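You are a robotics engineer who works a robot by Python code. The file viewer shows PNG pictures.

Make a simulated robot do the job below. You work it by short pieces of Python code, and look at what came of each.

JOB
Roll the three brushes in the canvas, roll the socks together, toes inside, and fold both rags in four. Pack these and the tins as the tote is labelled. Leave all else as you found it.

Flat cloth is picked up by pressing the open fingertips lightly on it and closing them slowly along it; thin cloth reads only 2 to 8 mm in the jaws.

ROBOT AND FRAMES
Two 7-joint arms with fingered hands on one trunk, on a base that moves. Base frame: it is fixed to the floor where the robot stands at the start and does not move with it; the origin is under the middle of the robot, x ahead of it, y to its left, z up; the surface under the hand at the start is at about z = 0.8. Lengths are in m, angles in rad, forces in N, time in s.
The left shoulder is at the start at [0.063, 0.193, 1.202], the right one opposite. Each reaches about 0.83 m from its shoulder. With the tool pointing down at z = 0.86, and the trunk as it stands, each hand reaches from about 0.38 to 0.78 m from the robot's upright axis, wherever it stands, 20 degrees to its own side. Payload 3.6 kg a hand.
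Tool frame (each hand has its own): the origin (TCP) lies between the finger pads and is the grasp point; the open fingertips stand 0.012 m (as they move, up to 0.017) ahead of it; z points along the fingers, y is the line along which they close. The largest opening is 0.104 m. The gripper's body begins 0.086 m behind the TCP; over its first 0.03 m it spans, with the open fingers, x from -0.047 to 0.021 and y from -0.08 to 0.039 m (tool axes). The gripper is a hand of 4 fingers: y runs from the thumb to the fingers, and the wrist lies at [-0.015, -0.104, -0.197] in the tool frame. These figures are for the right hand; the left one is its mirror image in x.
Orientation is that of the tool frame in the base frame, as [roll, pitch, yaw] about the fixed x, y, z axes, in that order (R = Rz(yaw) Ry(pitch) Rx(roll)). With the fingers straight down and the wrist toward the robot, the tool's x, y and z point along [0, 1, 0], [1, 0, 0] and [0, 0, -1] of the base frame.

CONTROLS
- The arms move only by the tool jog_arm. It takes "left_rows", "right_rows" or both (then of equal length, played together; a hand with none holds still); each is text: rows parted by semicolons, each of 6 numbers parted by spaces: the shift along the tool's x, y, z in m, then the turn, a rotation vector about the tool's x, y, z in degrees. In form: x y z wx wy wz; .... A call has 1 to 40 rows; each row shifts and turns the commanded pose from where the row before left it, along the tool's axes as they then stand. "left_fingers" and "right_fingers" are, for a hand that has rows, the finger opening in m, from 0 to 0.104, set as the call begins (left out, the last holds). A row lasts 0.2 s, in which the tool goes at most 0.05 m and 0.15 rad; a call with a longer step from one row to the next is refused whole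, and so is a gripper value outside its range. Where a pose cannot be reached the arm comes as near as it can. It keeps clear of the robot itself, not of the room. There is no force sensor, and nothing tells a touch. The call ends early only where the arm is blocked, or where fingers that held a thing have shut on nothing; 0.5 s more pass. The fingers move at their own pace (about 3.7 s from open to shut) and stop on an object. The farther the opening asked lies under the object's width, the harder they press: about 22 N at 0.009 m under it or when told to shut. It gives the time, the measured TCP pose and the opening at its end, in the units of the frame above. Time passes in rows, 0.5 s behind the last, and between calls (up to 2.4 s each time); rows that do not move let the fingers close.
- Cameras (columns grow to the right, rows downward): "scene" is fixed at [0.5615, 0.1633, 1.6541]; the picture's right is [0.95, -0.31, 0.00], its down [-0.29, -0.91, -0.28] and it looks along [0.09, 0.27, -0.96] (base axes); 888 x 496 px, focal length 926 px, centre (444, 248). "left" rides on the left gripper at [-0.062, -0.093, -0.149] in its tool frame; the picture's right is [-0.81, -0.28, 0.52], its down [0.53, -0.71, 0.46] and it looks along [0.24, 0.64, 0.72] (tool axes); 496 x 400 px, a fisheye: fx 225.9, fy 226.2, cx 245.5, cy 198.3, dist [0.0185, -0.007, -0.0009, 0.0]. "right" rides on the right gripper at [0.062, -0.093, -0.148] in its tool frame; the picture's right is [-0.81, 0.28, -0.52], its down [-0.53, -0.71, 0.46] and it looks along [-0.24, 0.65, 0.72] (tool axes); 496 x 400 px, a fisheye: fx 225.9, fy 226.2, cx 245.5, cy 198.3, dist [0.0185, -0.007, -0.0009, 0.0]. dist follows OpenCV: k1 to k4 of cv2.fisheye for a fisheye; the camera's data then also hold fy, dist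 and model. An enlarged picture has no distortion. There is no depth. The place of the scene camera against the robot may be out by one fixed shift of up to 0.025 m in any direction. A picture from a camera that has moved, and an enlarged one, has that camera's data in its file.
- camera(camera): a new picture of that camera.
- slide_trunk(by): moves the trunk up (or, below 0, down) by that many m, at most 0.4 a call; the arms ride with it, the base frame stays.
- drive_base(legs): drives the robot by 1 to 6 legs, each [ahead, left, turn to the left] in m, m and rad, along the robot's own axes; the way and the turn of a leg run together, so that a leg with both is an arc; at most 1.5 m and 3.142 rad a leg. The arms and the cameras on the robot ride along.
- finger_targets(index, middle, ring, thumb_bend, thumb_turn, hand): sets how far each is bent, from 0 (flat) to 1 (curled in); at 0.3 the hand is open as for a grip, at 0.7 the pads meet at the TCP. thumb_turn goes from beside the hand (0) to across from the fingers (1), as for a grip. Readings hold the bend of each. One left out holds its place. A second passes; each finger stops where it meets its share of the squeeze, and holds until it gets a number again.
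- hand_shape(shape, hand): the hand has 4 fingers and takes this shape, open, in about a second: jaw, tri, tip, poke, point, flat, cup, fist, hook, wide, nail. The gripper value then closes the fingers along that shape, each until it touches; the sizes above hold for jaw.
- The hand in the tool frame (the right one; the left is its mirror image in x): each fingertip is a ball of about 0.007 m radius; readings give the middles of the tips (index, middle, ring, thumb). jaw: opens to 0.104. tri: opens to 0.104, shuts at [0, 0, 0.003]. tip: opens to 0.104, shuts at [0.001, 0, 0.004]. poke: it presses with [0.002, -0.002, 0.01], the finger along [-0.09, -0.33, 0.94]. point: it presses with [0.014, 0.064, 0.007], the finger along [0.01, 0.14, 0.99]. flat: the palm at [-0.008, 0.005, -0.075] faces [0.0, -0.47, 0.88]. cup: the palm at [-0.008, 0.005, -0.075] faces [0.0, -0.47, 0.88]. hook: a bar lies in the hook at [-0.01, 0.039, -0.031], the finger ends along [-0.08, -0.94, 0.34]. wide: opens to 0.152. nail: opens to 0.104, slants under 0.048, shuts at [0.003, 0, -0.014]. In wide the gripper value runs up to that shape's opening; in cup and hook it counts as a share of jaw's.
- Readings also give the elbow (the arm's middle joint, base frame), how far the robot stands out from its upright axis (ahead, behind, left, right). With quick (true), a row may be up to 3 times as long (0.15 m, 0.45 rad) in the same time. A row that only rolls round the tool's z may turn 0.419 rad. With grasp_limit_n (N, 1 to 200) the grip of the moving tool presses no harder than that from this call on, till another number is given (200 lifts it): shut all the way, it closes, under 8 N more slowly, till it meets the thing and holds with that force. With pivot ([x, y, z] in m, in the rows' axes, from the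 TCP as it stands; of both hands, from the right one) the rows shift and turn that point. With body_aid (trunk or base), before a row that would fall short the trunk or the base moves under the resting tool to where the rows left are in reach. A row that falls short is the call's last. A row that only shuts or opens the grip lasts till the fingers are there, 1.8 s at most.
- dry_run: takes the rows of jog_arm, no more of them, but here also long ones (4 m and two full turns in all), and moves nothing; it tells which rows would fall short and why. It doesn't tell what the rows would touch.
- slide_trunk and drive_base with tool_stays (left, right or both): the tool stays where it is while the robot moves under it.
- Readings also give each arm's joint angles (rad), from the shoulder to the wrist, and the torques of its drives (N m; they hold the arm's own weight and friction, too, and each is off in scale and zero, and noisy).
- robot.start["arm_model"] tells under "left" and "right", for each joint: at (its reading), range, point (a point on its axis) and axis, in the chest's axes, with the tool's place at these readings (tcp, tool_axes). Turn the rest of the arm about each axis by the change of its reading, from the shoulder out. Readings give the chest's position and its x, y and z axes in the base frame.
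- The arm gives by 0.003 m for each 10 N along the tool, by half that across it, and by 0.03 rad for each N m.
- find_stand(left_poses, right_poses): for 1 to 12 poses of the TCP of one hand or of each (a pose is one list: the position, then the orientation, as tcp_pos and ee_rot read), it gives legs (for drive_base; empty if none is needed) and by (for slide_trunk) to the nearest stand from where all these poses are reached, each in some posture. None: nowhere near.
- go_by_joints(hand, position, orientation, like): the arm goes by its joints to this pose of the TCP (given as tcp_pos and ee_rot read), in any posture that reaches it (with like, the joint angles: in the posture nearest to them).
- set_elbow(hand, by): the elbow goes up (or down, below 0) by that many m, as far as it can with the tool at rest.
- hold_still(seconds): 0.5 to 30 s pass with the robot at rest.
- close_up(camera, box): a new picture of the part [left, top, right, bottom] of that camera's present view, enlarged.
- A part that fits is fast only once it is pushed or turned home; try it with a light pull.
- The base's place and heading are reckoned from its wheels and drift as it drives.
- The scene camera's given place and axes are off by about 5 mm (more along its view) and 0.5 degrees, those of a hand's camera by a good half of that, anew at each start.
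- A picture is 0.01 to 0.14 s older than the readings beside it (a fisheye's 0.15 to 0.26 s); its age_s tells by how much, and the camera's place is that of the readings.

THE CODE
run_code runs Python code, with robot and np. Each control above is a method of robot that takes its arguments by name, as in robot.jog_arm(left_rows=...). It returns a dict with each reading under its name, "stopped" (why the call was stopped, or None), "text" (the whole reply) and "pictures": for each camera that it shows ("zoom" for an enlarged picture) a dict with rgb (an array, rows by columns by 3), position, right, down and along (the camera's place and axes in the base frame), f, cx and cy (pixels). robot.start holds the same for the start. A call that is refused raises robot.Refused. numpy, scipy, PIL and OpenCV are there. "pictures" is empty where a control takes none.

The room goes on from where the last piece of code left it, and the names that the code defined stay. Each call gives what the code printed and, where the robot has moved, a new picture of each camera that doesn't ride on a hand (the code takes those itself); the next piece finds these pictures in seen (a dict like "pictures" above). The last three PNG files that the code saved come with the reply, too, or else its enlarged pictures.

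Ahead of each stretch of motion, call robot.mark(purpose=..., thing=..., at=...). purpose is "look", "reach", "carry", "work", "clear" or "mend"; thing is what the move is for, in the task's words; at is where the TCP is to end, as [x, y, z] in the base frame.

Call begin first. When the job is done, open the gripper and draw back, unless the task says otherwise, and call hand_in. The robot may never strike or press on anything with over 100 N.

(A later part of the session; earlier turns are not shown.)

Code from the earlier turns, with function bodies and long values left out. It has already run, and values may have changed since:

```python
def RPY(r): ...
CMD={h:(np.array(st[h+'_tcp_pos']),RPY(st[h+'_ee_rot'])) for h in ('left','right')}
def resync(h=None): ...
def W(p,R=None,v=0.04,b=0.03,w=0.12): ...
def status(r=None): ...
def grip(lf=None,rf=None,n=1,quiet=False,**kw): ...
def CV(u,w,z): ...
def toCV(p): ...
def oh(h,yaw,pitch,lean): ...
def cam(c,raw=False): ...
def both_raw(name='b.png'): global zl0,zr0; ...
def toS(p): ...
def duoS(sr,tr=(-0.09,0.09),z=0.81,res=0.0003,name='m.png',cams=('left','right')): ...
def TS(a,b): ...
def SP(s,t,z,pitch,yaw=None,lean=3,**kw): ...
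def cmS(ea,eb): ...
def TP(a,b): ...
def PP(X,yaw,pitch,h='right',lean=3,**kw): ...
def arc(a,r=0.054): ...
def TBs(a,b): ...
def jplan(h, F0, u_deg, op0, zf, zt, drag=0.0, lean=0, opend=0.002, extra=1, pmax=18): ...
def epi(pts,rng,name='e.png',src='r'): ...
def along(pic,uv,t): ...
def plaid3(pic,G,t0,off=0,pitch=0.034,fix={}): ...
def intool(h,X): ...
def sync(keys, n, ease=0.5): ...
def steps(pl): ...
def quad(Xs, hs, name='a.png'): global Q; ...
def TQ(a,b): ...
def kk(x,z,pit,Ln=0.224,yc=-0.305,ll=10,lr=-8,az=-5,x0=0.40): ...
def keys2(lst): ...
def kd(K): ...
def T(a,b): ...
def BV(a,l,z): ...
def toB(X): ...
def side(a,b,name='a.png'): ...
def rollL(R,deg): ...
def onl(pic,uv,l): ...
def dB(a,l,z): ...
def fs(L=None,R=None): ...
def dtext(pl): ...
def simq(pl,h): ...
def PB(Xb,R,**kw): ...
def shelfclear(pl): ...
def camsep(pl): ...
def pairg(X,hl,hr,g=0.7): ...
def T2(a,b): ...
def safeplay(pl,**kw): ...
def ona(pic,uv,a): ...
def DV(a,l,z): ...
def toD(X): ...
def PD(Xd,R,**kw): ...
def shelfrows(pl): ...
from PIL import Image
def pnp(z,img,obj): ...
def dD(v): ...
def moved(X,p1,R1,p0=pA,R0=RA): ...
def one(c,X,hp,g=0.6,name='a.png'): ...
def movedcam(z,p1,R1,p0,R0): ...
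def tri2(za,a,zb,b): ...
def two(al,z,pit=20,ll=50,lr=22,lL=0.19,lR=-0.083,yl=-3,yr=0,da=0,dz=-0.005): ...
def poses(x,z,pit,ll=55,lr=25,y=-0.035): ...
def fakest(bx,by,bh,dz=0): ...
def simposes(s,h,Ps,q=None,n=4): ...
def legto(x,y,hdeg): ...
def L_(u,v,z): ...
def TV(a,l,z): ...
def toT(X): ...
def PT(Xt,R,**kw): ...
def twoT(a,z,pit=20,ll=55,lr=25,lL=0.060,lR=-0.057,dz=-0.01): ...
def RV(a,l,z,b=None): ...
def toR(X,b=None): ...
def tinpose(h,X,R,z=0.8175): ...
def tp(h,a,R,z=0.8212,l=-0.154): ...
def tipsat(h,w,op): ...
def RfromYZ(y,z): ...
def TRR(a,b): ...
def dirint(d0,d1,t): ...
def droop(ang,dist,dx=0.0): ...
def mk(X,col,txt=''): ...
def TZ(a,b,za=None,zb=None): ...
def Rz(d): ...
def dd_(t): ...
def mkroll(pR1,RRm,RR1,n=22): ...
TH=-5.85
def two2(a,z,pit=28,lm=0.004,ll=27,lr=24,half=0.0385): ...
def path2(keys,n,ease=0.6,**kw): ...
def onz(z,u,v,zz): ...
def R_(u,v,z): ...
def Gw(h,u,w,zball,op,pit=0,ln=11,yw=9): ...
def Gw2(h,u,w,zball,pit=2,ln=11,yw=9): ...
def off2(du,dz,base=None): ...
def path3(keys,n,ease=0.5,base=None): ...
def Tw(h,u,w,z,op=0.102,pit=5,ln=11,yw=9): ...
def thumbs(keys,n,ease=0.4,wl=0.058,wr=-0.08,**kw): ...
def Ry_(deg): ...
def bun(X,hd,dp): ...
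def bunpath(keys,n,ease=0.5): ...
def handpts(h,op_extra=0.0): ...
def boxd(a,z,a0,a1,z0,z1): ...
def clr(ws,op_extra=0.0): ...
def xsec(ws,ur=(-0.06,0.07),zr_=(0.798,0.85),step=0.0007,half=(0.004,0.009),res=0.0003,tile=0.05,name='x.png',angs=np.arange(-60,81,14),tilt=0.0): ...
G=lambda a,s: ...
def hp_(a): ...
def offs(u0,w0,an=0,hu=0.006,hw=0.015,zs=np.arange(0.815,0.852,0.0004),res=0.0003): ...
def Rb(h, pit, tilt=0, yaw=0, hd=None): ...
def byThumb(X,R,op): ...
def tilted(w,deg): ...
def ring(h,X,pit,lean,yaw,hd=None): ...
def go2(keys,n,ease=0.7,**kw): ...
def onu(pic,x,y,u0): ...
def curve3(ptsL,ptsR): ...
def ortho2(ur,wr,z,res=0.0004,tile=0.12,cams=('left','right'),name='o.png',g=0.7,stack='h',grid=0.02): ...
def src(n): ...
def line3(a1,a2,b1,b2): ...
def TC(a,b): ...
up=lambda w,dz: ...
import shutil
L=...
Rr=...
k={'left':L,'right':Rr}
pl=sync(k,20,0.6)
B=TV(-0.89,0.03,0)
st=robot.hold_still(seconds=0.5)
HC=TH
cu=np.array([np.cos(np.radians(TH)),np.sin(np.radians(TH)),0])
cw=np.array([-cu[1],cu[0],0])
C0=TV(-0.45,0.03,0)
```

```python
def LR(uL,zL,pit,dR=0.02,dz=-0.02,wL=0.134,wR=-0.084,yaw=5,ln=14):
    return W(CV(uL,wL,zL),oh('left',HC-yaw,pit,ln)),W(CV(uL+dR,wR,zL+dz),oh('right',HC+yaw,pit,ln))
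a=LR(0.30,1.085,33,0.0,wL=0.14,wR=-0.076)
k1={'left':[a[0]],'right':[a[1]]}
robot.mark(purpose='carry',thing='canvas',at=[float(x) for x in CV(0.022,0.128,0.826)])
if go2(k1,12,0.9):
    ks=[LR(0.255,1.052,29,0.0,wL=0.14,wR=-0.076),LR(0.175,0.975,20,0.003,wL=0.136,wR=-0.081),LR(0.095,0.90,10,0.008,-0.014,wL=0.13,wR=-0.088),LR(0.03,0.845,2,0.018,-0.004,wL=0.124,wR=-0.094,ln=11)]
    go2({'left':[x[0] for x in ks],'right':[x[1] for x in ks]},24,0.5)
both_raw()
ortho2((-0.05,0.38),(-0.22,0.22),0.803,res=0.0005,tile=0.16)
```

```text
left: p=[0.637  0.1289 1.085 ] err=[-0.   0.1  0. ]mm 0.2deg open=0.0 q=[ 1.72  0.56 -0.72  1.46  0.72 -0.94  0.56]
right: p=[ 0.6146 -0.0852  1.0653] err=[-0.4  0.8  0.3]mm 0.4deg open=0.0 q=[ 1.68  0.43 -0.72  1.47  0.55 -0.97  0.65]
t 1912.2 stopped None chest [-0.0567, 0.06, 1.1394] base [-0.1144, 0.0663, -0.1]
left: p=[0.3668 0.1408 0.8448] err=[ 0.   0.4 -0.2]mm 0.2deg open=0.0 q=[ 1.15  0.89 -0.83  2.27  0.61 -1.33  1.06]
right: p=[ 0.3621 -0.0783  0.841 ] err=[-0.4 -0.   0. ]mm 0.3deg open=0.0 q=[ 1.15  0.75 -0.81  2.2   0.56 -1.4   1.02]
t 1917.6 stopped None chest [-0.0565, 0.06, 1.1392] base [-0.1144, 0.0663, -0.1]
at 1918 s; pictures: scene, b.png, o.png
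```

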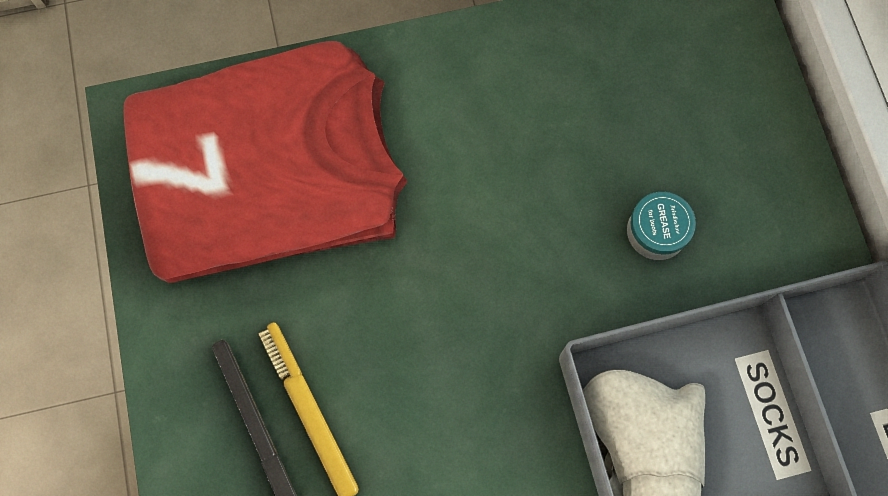

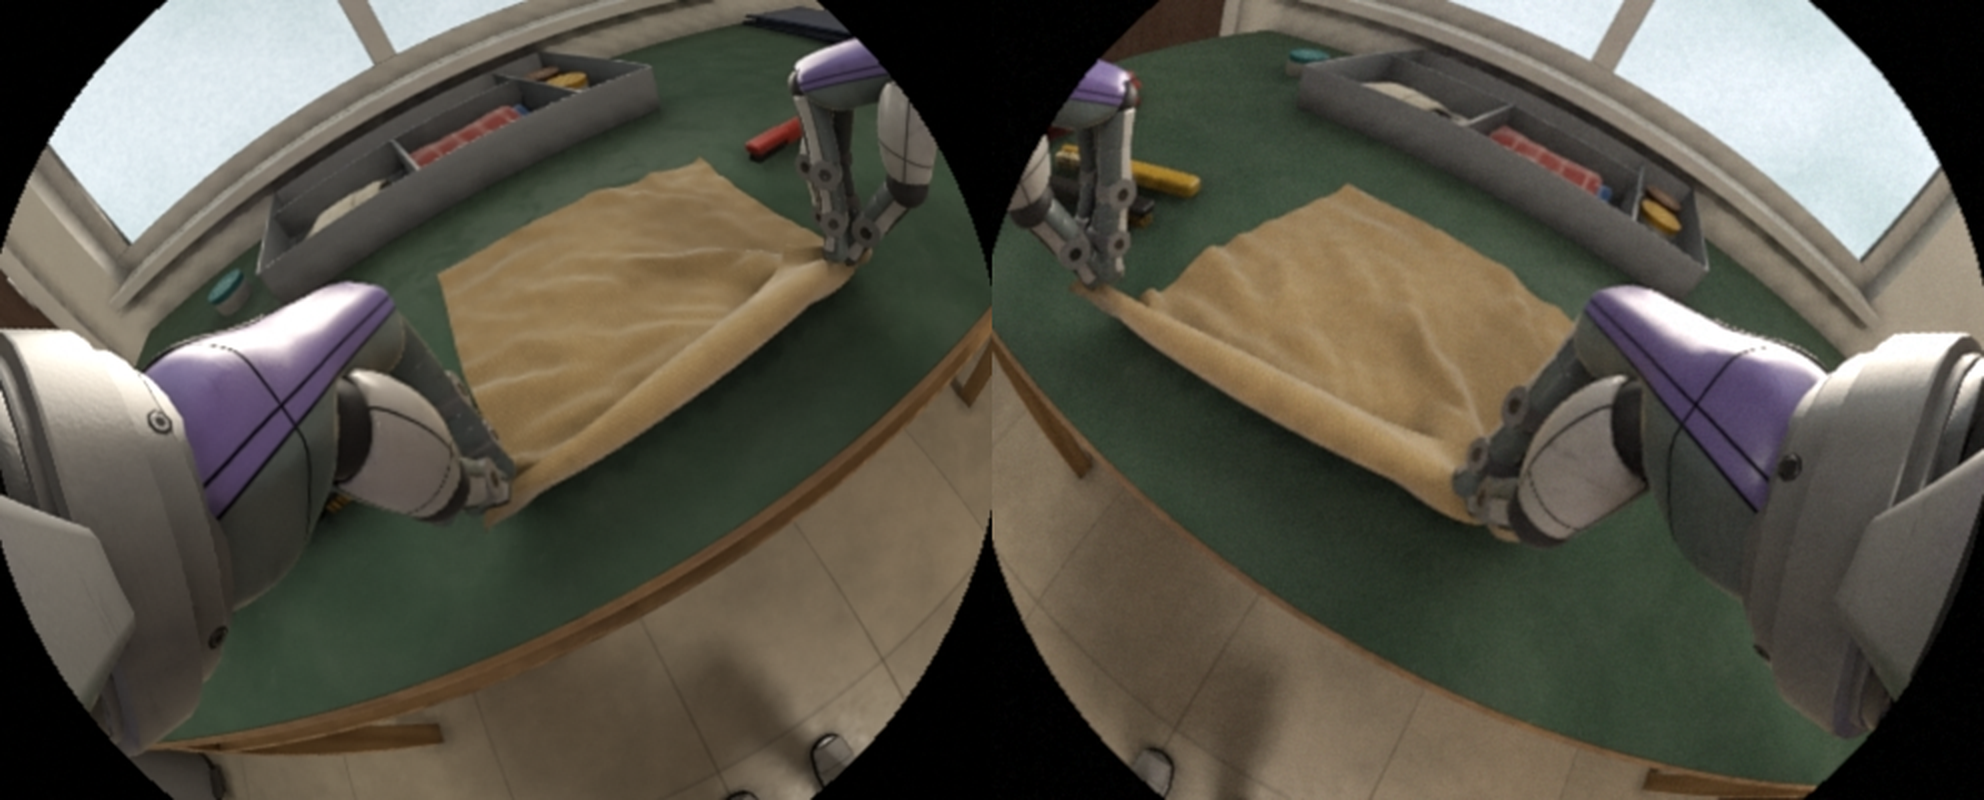

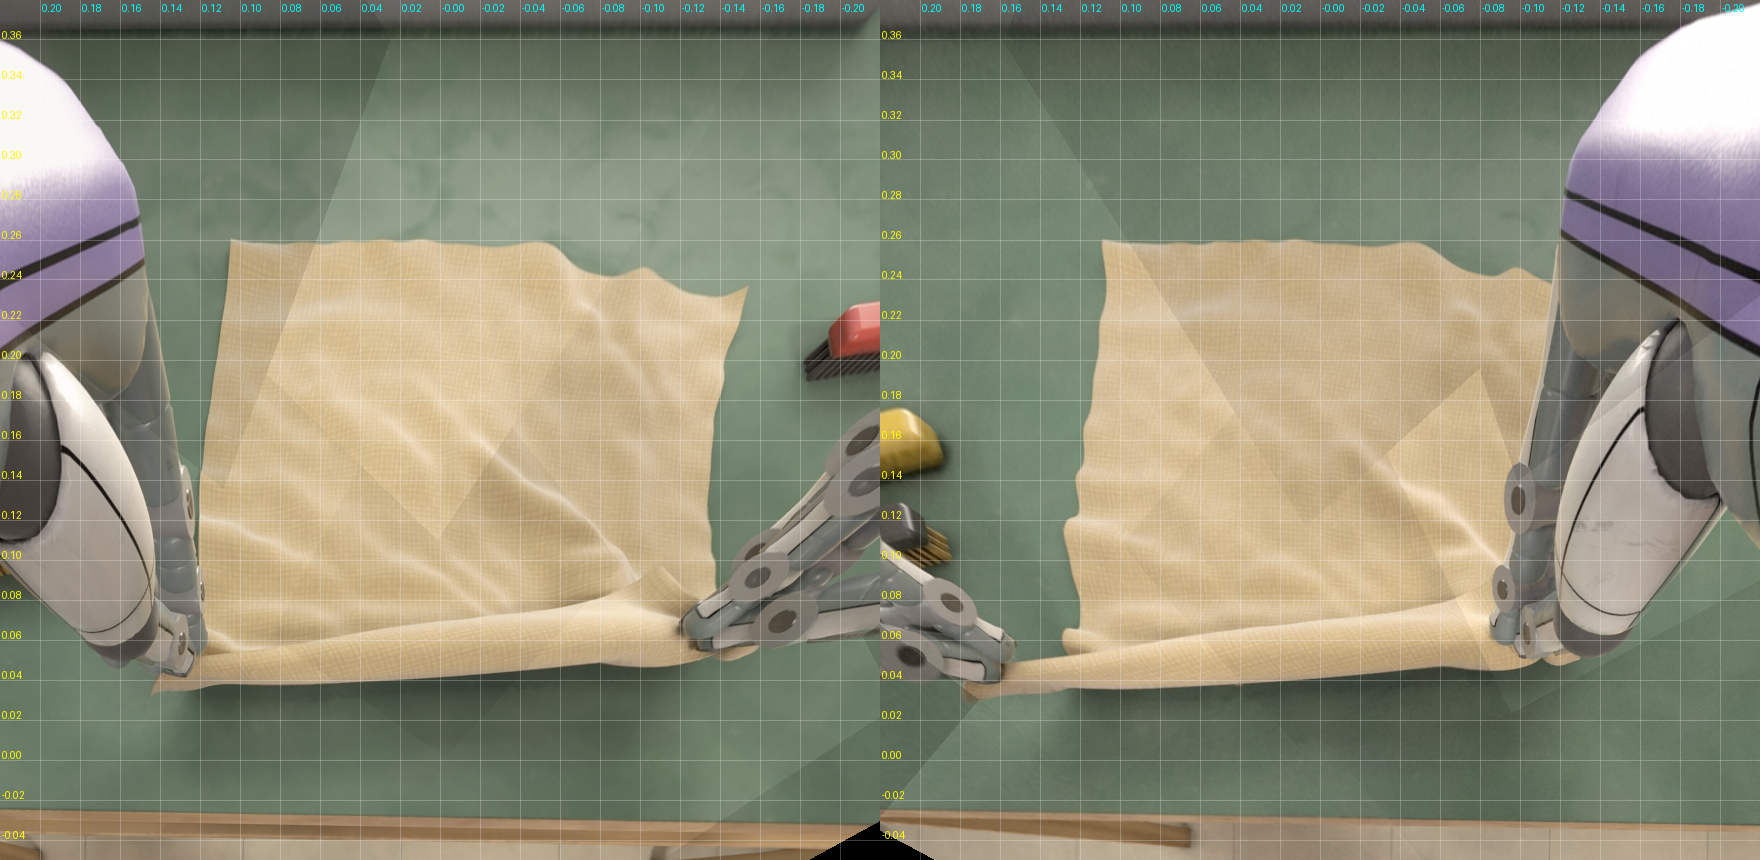

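```python
wl=W(CV(0.003,0.126,0.8185),oh('left',HC-5,4,9)); wr=W(CV(0.022,-0.099,0.819),oh('right',HC+3,6,9))
robot.mark(purpose='carry',thing='canvas',at=[float(x) for x in wl['p']])
go2({'left':[wl],'right':[wr]},7)
robot.mark(purpose='clear',thing='canvas',at=[float(x) for x in wl['p']+[0,0,0.03]])
try: grip(lf=0.02,rf=0.02,n=1,quiet=True)
except RuntimeError as e: print(e)
go2({'left':[W(wl['p']-0.006*cu+[0,0,0.012],wl['R']),W(wl['p']+[0,0,0.045],wl['R'])],'right':[W(wr['p']-0.006*cu+[0,0,0.012],wr['R']),W(wr['p']+[0,0,0.045],wr['R'])]},7,lf=0.03,rf=0.03)
ortho2((-0.05,0.29),(-0.19,0.19),0.803,res=0.00042,tile=0.16)
pairg(CV(0.03,-0.03,0.81),80,100,0.6)
```

```text
left: p=[0.3402 0.1445 0.8178] err=[ 0.1 -0.7 -0.7]mm 0.2deg open=0.0 q=[ 1.04  0.92 -0.87  2.35  0.44 -1.31  1.11]
right: p=[ 0.3361 -0.0804  0.819 ] err=[0.  0.2 0. ]mm 0.2deg open=0.0 q=[ 1.03  0.78 -0.85  2.3   0.34 -1.38  1.1 ]
t 1919.4 stopped None chest [-0.0567, 0.0599, 1.1392] base [-0.1144, 0.0663, -0.1]
left: p=[0.3397 0.1453 0.8633] err=[-0.4  0.1 -0.2]mm 0.3deg open=0.0319 q=[ 1.14  0.93 -0.82  2.41  0.57 -1.42  1.11]
right: p=[ 0.3357 -0.0802  0.8645] err=[-0.4  0.4  0.5]mm 0.1deg open=0.0307 q=[ 1.13  0.78 -0.81  2.37  0.46 -1.5   1.1 ]
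t 1922.7 stopped None chest [-0.0566, 0.06, 1.1391] base [-0.1144, 0.0663, -0.1]
right pic starts at col 992 (992, 992, 3) (992, 992, 3)
at 1923 s; pictures: scene, o.png, a.png
```

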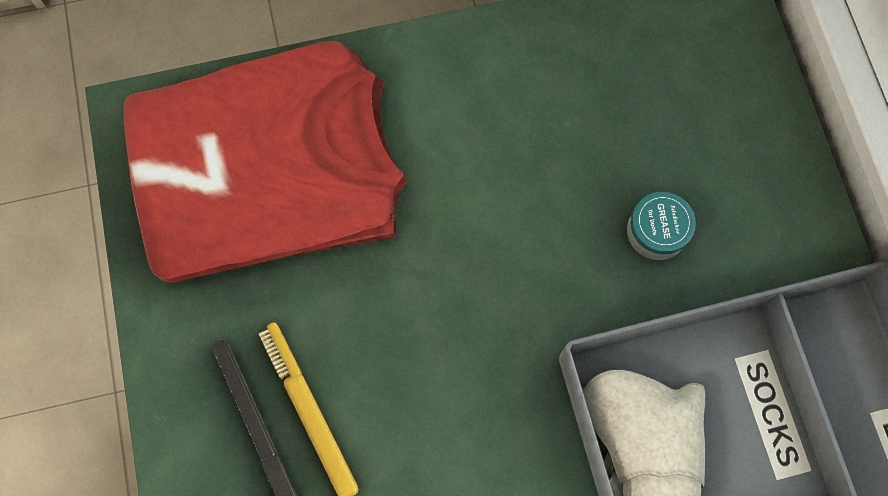

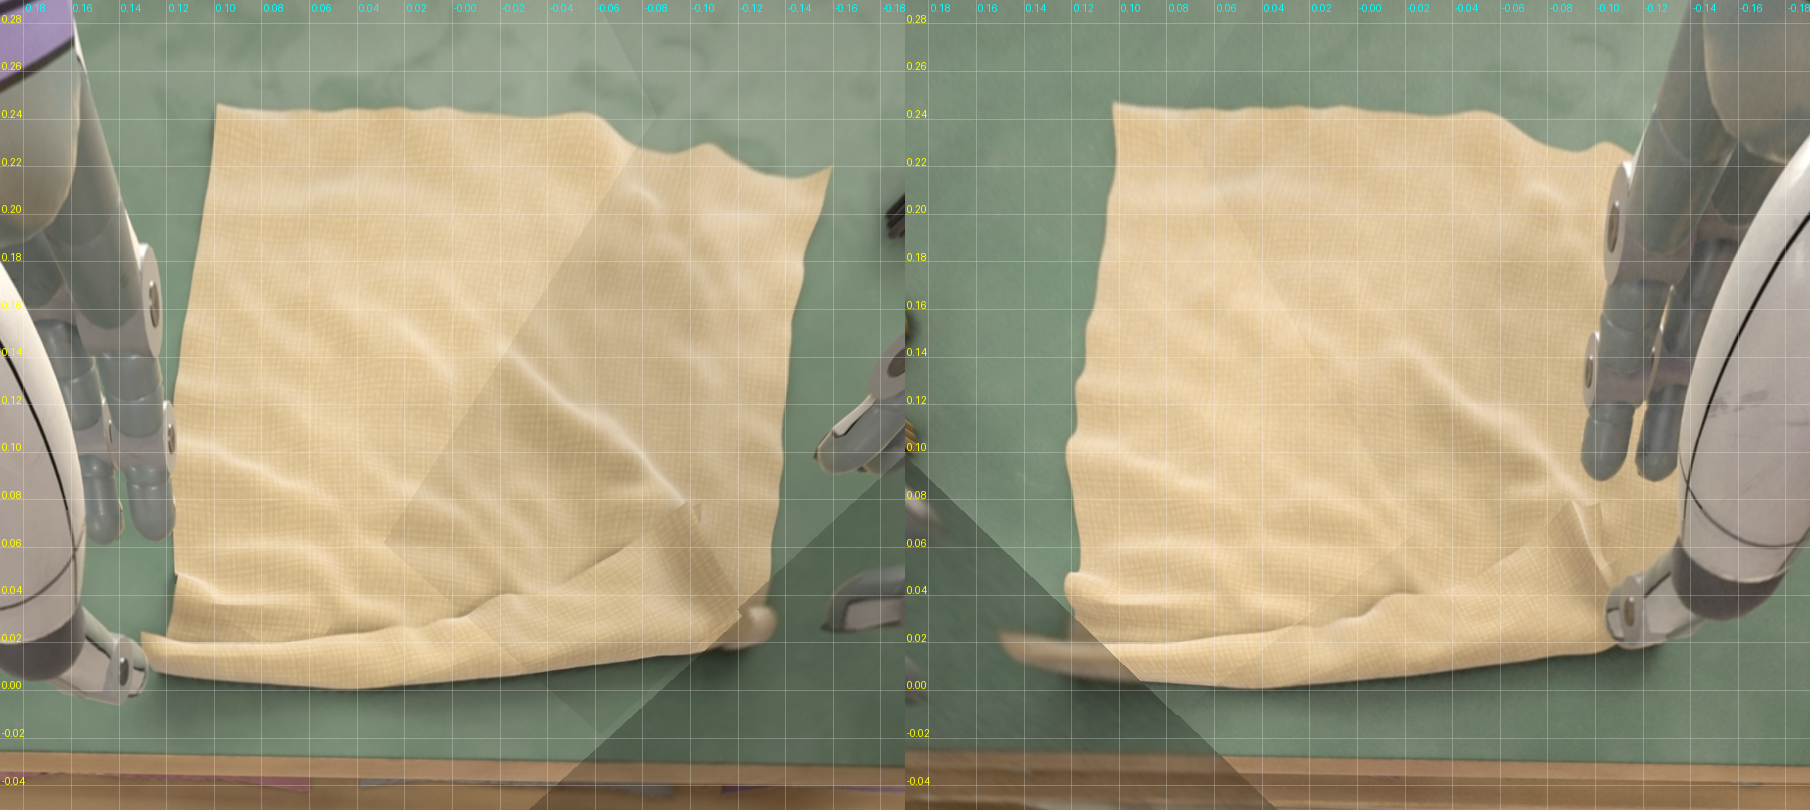

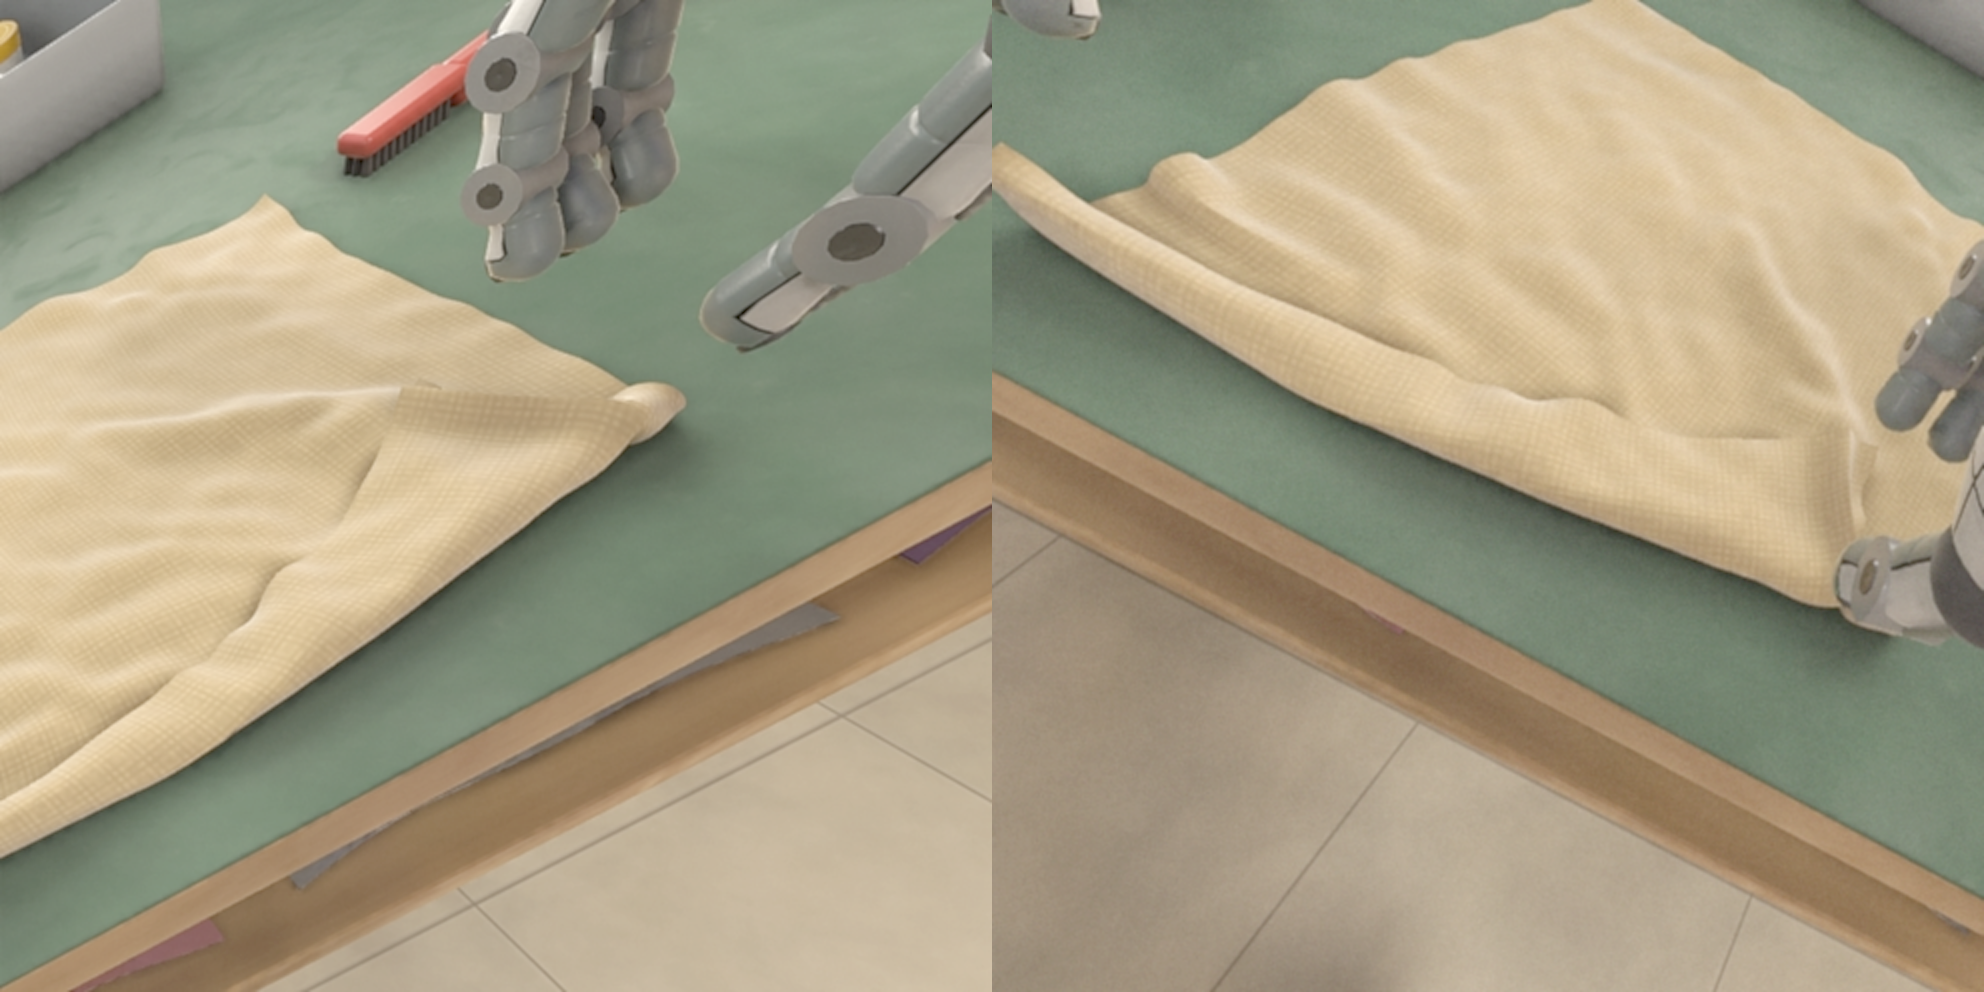

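```python
pairg(CV(0.05,-0.085,0.81),30,48,0.75); shutil.copy('a.png','b.png')
r=xsec([0.09,0.04,0.0,-0.03,-0.06,-0.09],ur=(-0.015,0.10),zr_=(0.798,0.84))
```

```text
right pic starts at col 992 (992, 992, 3) (992, 992, 3)
at 1923 s; pictures: a.png, b.png, x.png
```

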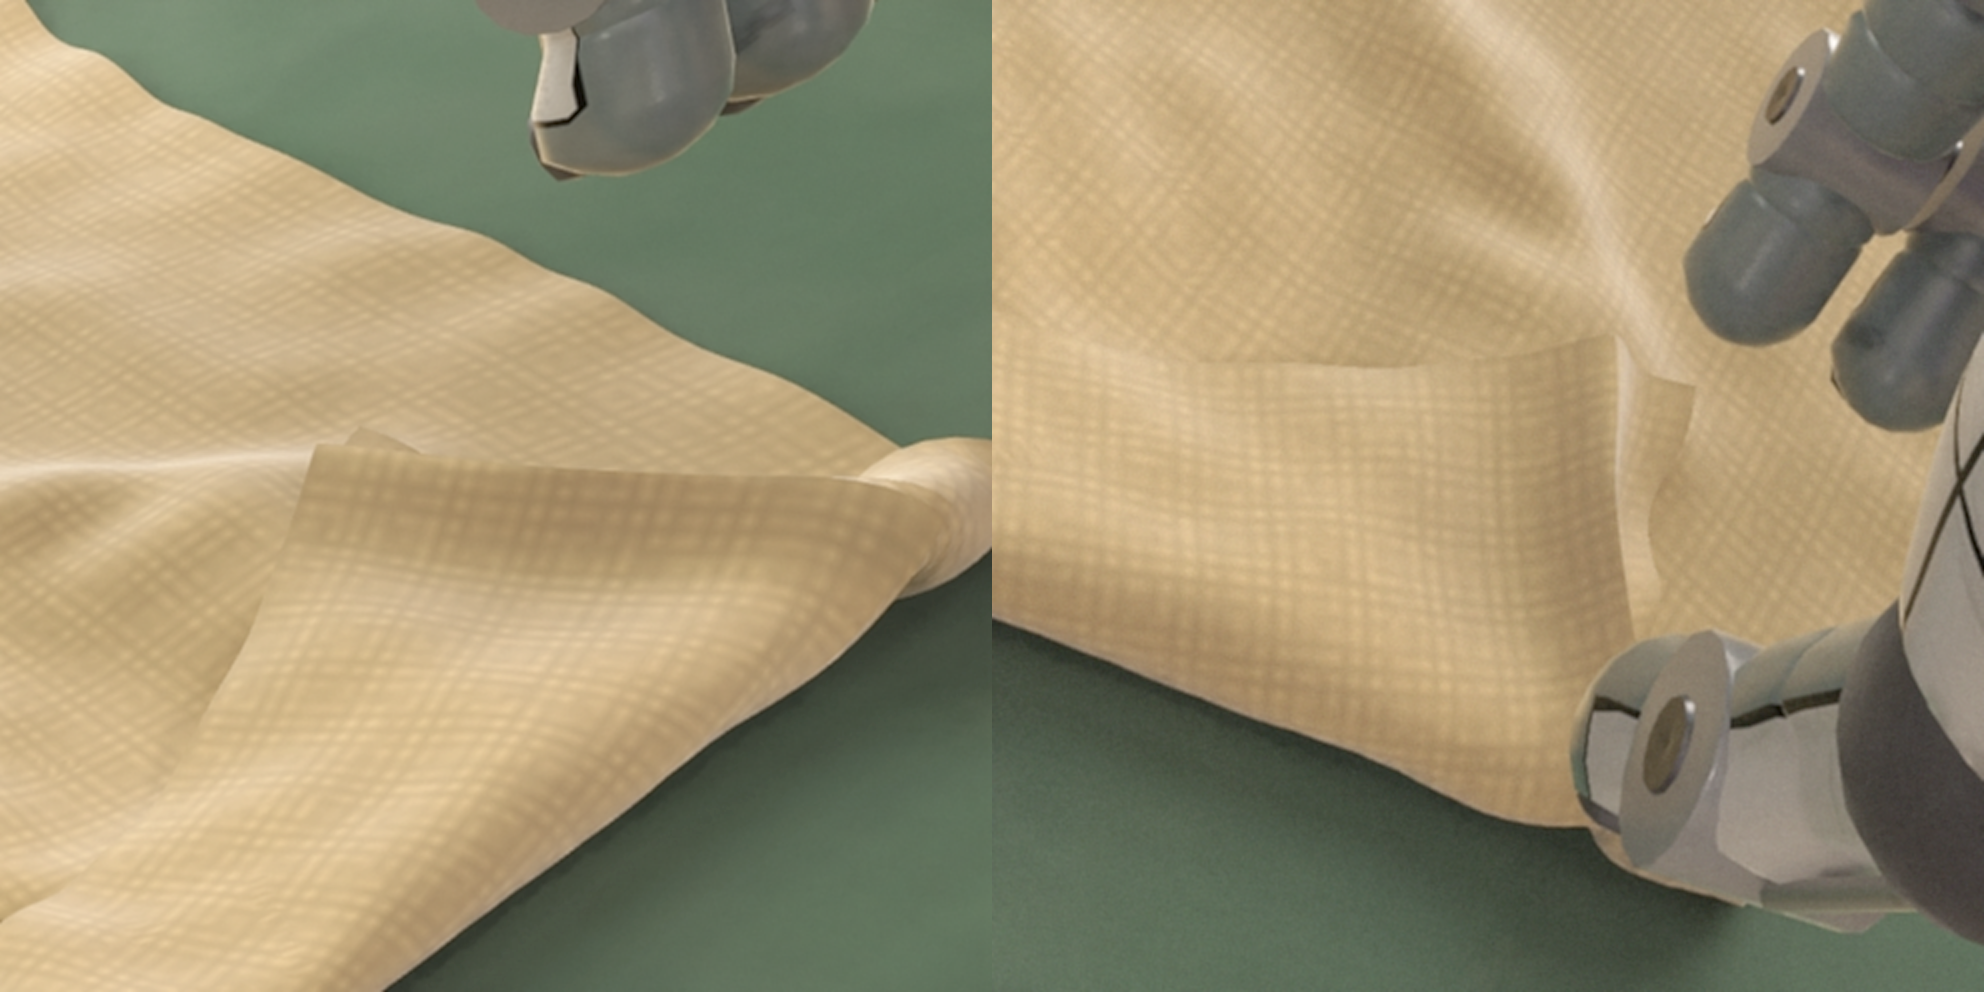

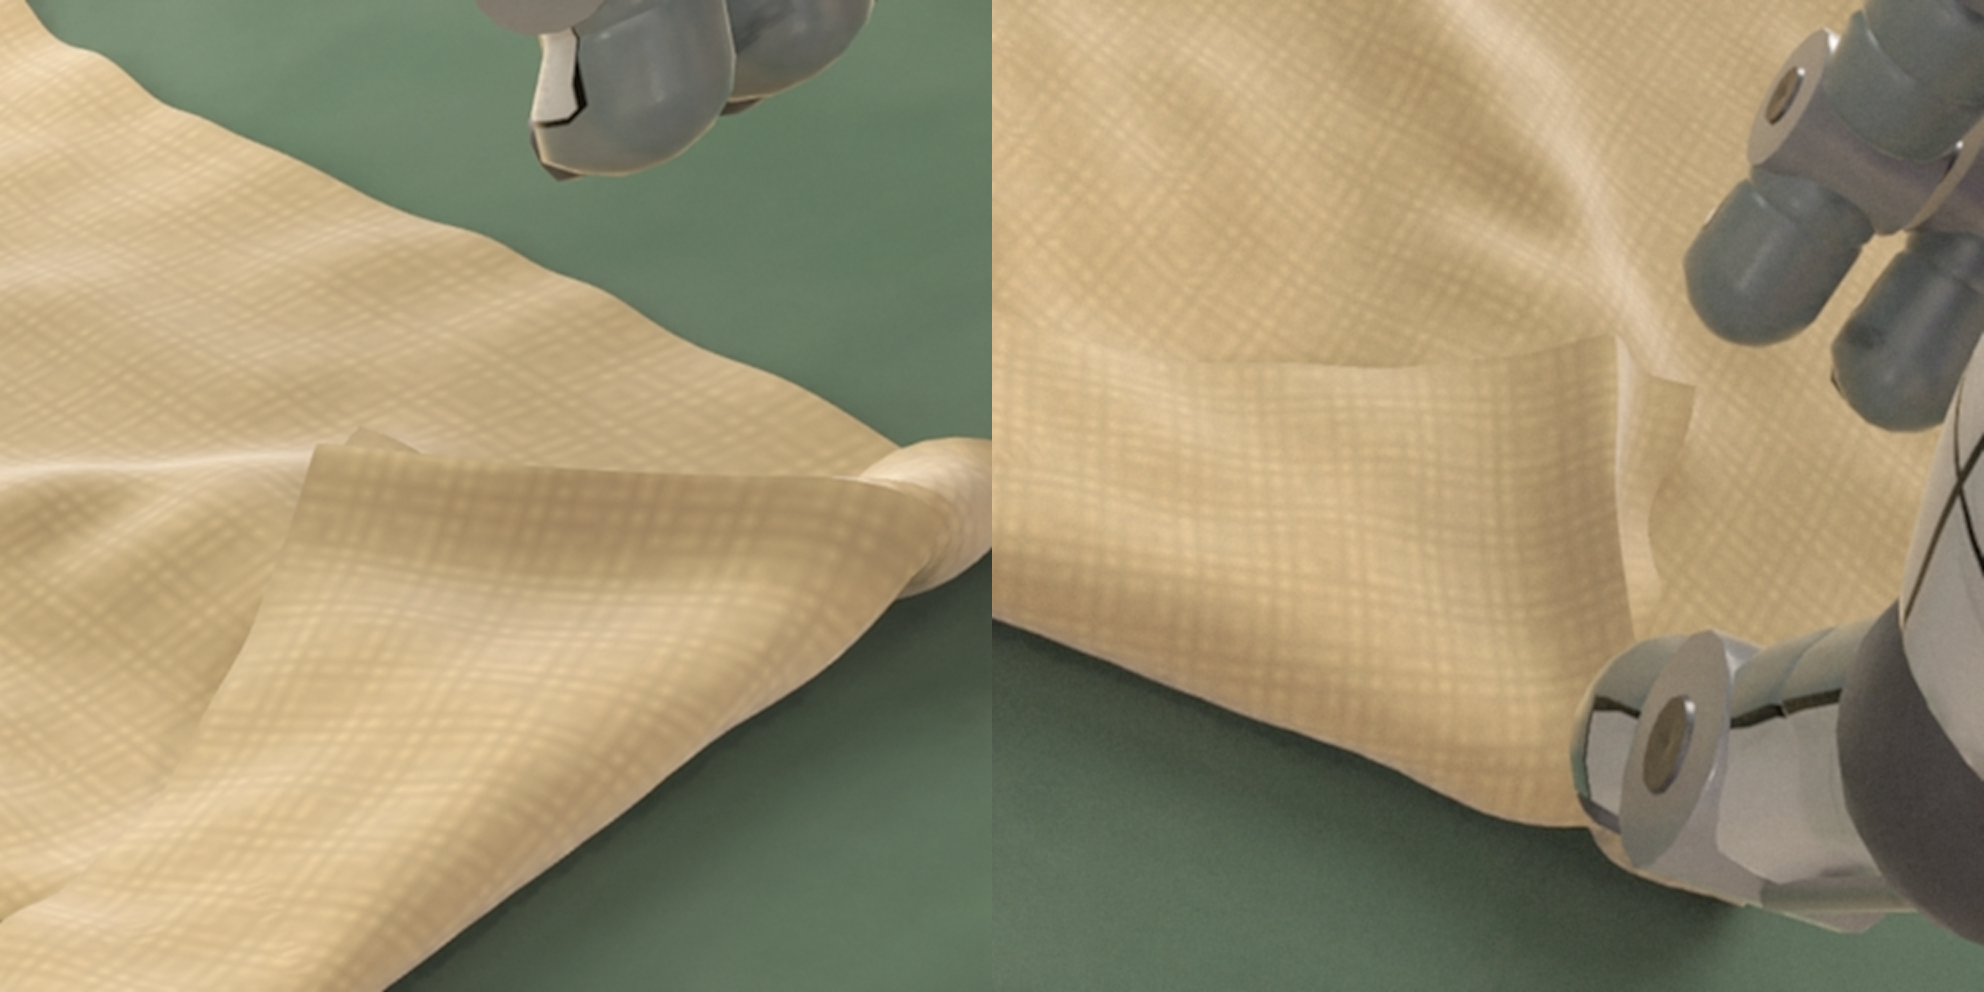

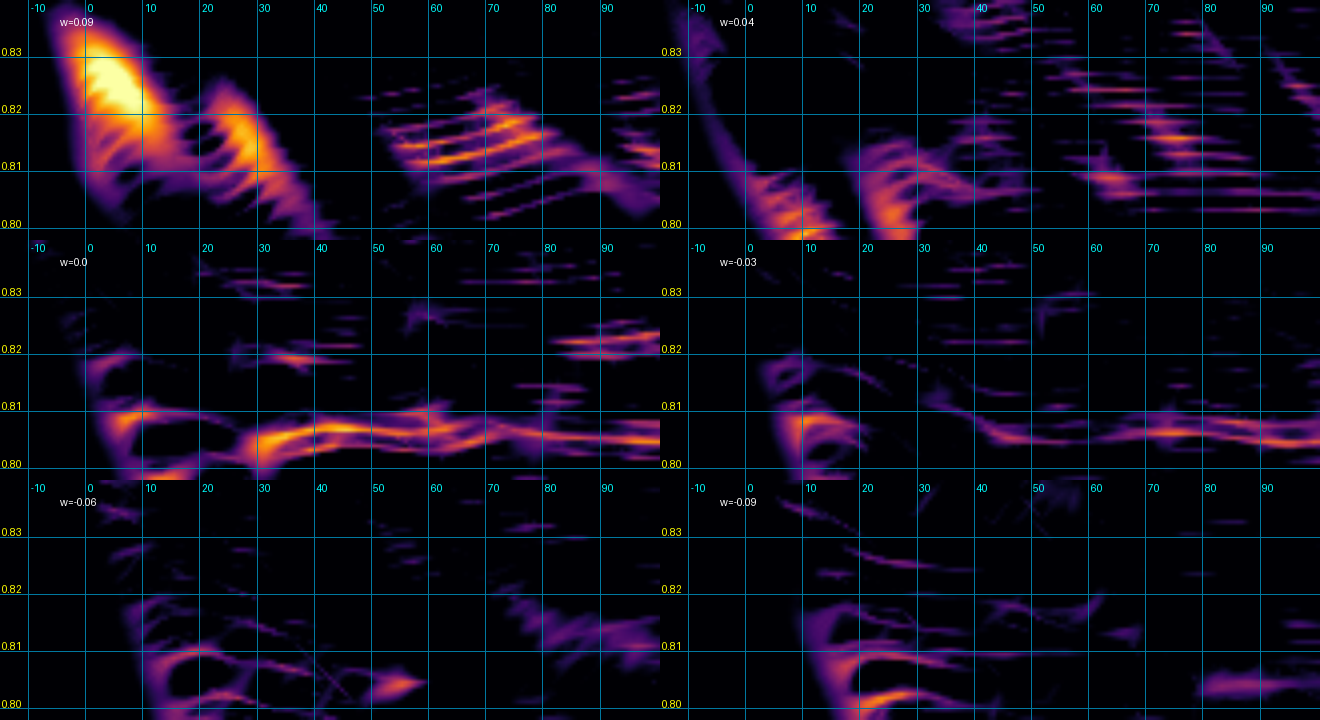

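```python
RLy=oh('left',HC+11.6,0,3); RRr=oh('right',HC+7.3,2,3)
pL=CV(0.136,0.272,0.86); pR=CV(0.207,-0.268,0.86)
robot.mark(purpose='reach',thing='yellow and red brush',at=[float(x) for x in pL])
k={'left':[W(CV(0.07,0.20,0.875),oh('left',HC+3,2,6)),W(pL,RLy)],'right':[W(CV(0.11,-0.185,0.875),oh('right',HC+5,3,6)),W(pR,RRr)]}
go2(k,12,0.6,lf=0.036,rf=0.032)
ortho2((0.04,0.19),(0.16,0.39),0.813,res=0.00025,cams=('left',),name='o1.png',grid=0.01)
ortho2((0.14,0.27),(-0.39,-0.16),0.821,res=0.00025,cams=('right',),name='o2.png',grid=0.01)
a=Image.open('o1.png'); b=Image.open('o2.png'); im=Image.new('RGB',(a.size[0]+b.size[0],max(a.size[1],b.size[1]))); im.paste(a,(0,0)); im.paste(b,(a.size[0],0)); im.save('o.png')
import os; os.remove('o1.png'); os.remove('o2.png')
both_raw()
```

```text
left: p=[0.4876 0.277  0.8596] err=[ 0.3  0.1 -0.4]mm 0.1deg open=0.0359 q=[ 1.32  0.92 -0.75  1.84  0.71 -1.35  0.88]
right: p=[ 0.5029 -0.267   0.8605] err=[-0.   0.6  0.5]mm 0.3deg open=0.033 q=[ 1.42  0.78 -0.71  1.46  0.91 -1.15  0.32]
t 1925.6 stopped None chest [-0.0566, 0.0599, 1.1391] base [-0.1144, 0.0663, -0.1]
at 1926 s; pictures: scene, o.png, b.png
```

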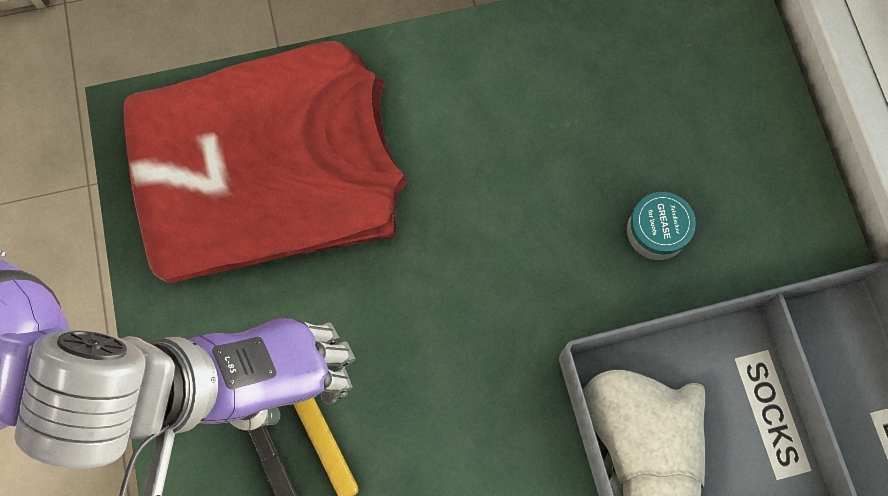

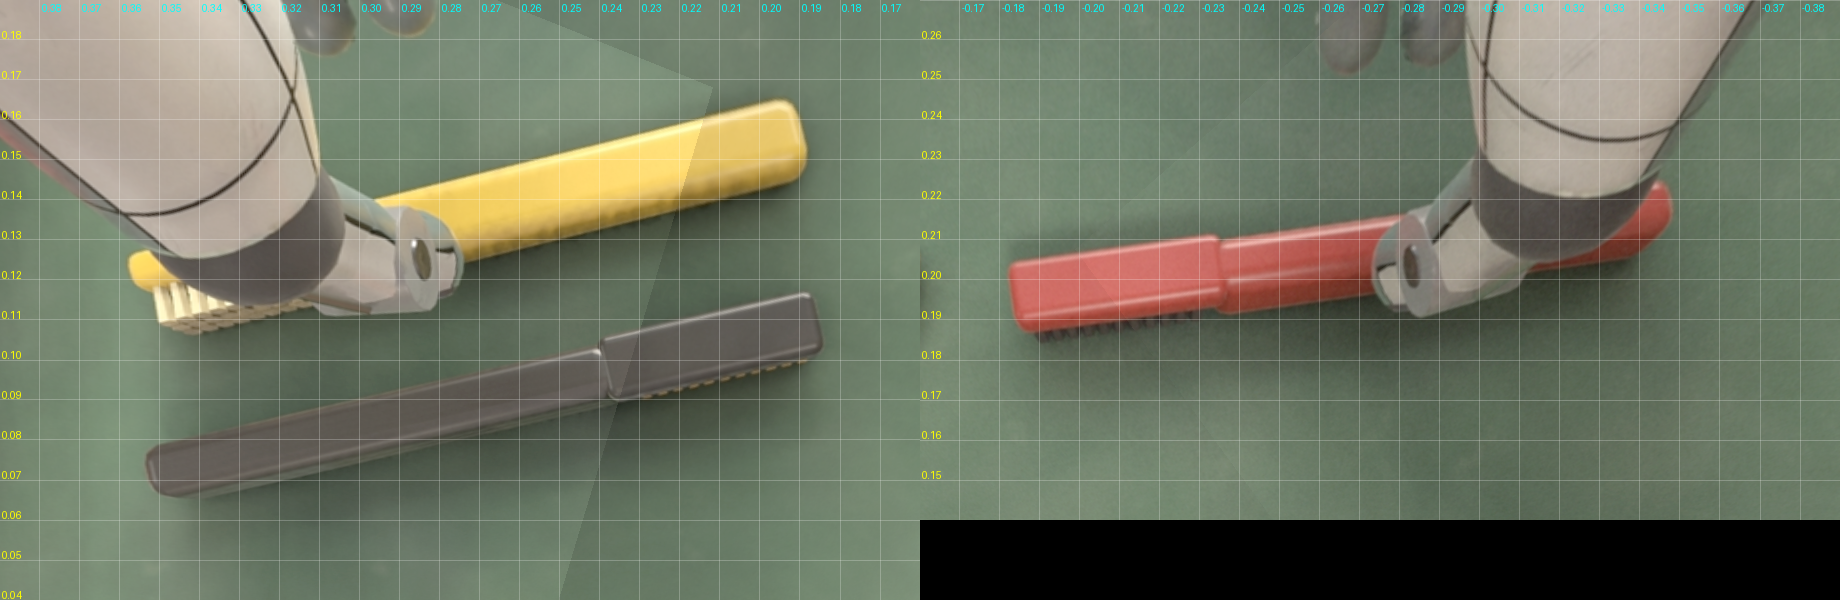

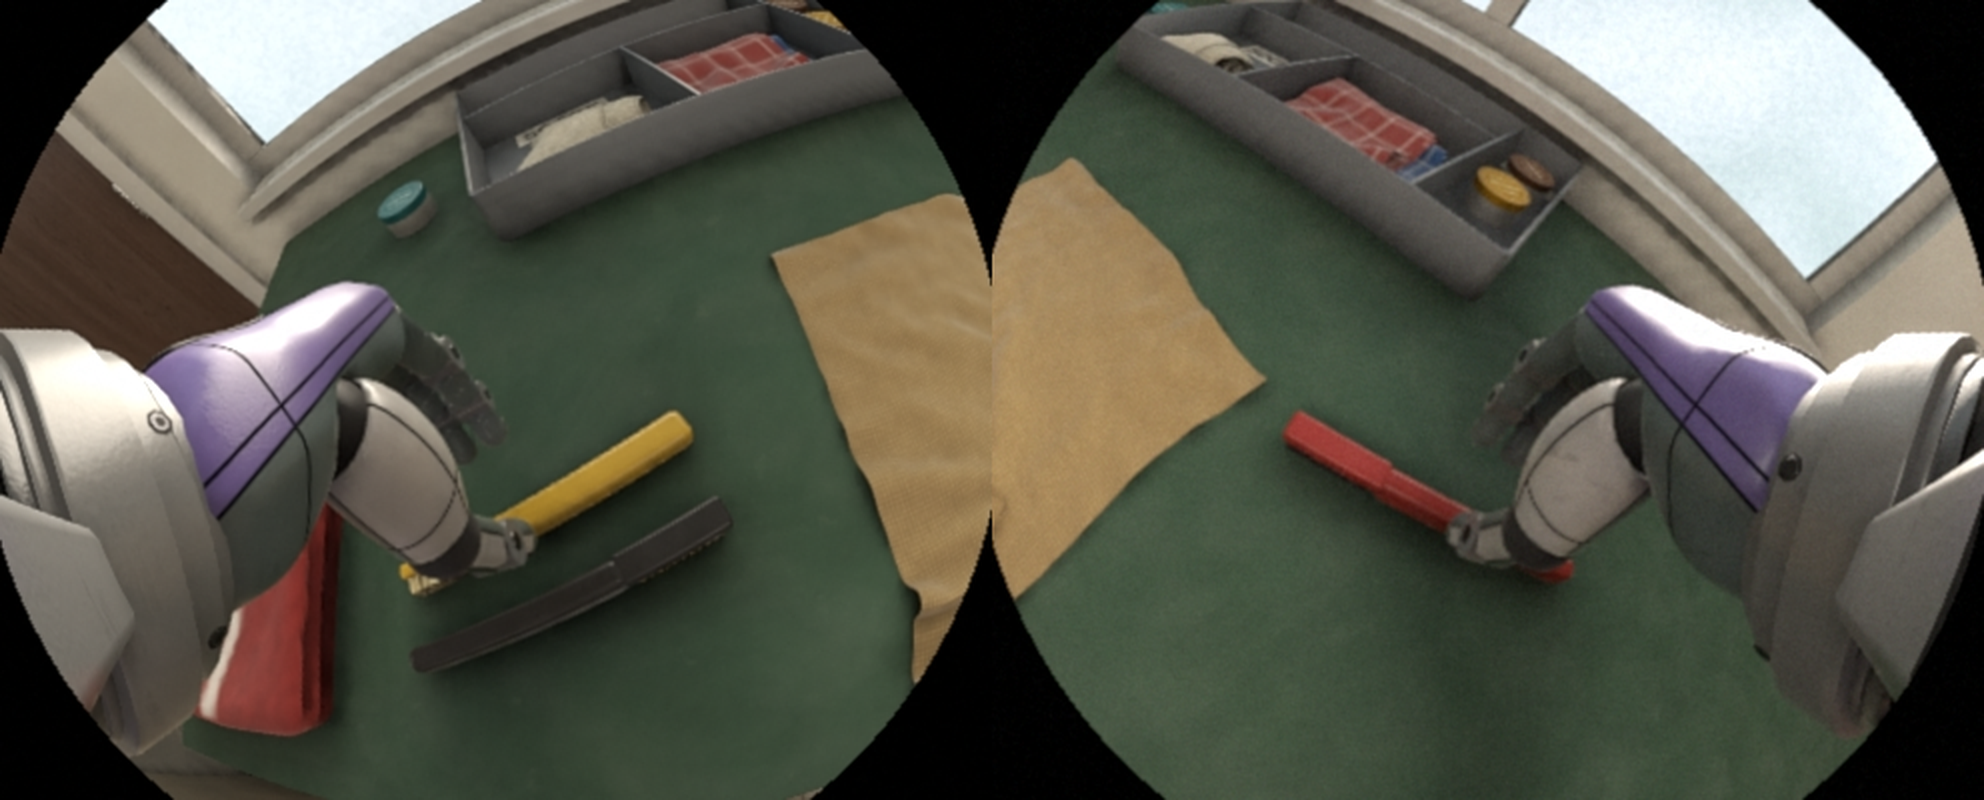

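```python
RLy=oh('left',HC+13,1,2); RRr=oh('right',HC+7.3,1,2)
pL=CV(0.1365,0.268,0.8143); pR=CV(0.2078,-0.262,0.8165)
robot.mark(purpose='reach',thing='yellow and red brush',at=[float(x) for x in pL])
go2({'left':[W(pL+[0,0,0.018],RLy),W(pL,RLy)],'right':[W(pR+[0,0,0.018],RRr),W(pR,RRr)]},8,lf=0.031,rf=0.03)
try: grip(lf=0.0,rf=0.0,n=2,grasp_limit_n=10)
except RuntimeError as e: print(e)
print(st['left_fingertips'],st['right_fingertips'])
HK=HC-6.4
if st['left_opening']>0.007 and st['right_opening']>0.005:
    RL2=oh('left',HK,1,2); tL=CV(0.1345,-0.018,0.8165)
    robot.mark(purpose='carry',thing='yellow brush',at=[float(x) for x in tL])
    L=[W(pL+[0,0,0.035]-0.01*cw,RLy),W(CV(0.14,0.16,0.862),oh('left',HC+5,1,2)),W(CV(0.136,0.03,0.855),oh('left',HC-4,1,2)),W(tL+[0,0,0.012],RL2)]
    Rr=[W(pR+[0,0,0.02],RRr),W(pR+[0,0,0.04],oh('right',HC+4,1,2)),W(CV(0.195,-0.262,0.865),oh('right',HC,1,2)),W(CV(0.19,-0.26,0.865),oh('right',HC-3,1,2))]
    go2({'left':L,'right':Rr},20,0.5)
ortho2((0.0,0.27),(-0.18,0.16),0.815,res=0.0004,tile=0.16)
both_raw()
```

```text
left: p=[0.4876 0.273  0.8145] err=[0.2 0.2 0.2]mm 0.3deg open=0.0304 q=[ 1.24  0.89 -0.78  1.81  0.59 -1.28  0.94]
right: p=[ 0.5045 -0.2611  0.8164] err=[ 0.2  0.6 -0.1]mm 0.3deg open=0.0302 q=[ 1.39  0.75 -0.76  1.41  0.86 -1.08  0.32]
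t 1927.4 stopped None chest [-0.0565, 0.06, 1.1388] base [-0.1144, 0.0663, -0.1]
left: p=[0.4874 0.2726 0.8141] err=[-0.  -0.2 -0.2]mm 0.3deg open=0.0134 q=[ 1.24  0.89 -0.78  1.81  0.59 -1.28  0.94]
right: p=[ 0.5044 -0.2612  0.8163] err=[ 0.1  0.5 -0.2]mm 0.2deg open=0.0101 q=[ 1.38  0.75 -0.76  1.41  0.86 -1.08  0.32]
t 1929.3 stopped None chest [-0.0565, 0.0599, 1.1388] base [-0.1144, 0.0663, -0.1]
[[-0.0062, 0.0136, 0.0043], [0.0113, 0.0117, 0.0042], [0.0278, 0.0101, 0.0008], [-0.0009, -0.0156, 0.003]] [[0.0056, 0.0115, 0.004], [-0.0115, 0.0105, 0.004], [-0.0268, 0.0092, -0.0001], [0.0011, -0.0135, 0.0029]]
left: p=[ 0.4567 -0.0121  0.8279] err=[ 0.4 -0.6 -0.6]mm 0.0deg open=0.0134 q=[ 1.46  0.28 -1.06  1.66  0.42 -1.46  0.96]
right: p=[ 0.4878 -0.258   0.8644] err=[ 1.  -0.1 -0.6]mm 0.3deg open=0.008 q=[ 1.4   0.79 -0.73  1.6   0.75 -1.26  0.6 ]
t 1933.7 stopped None chest [-0.0567, 0.06, 1.14] base [-0.1144, 0.0663, -0.1]
at 1934 s; pictures: scene, o.png, b.png
```

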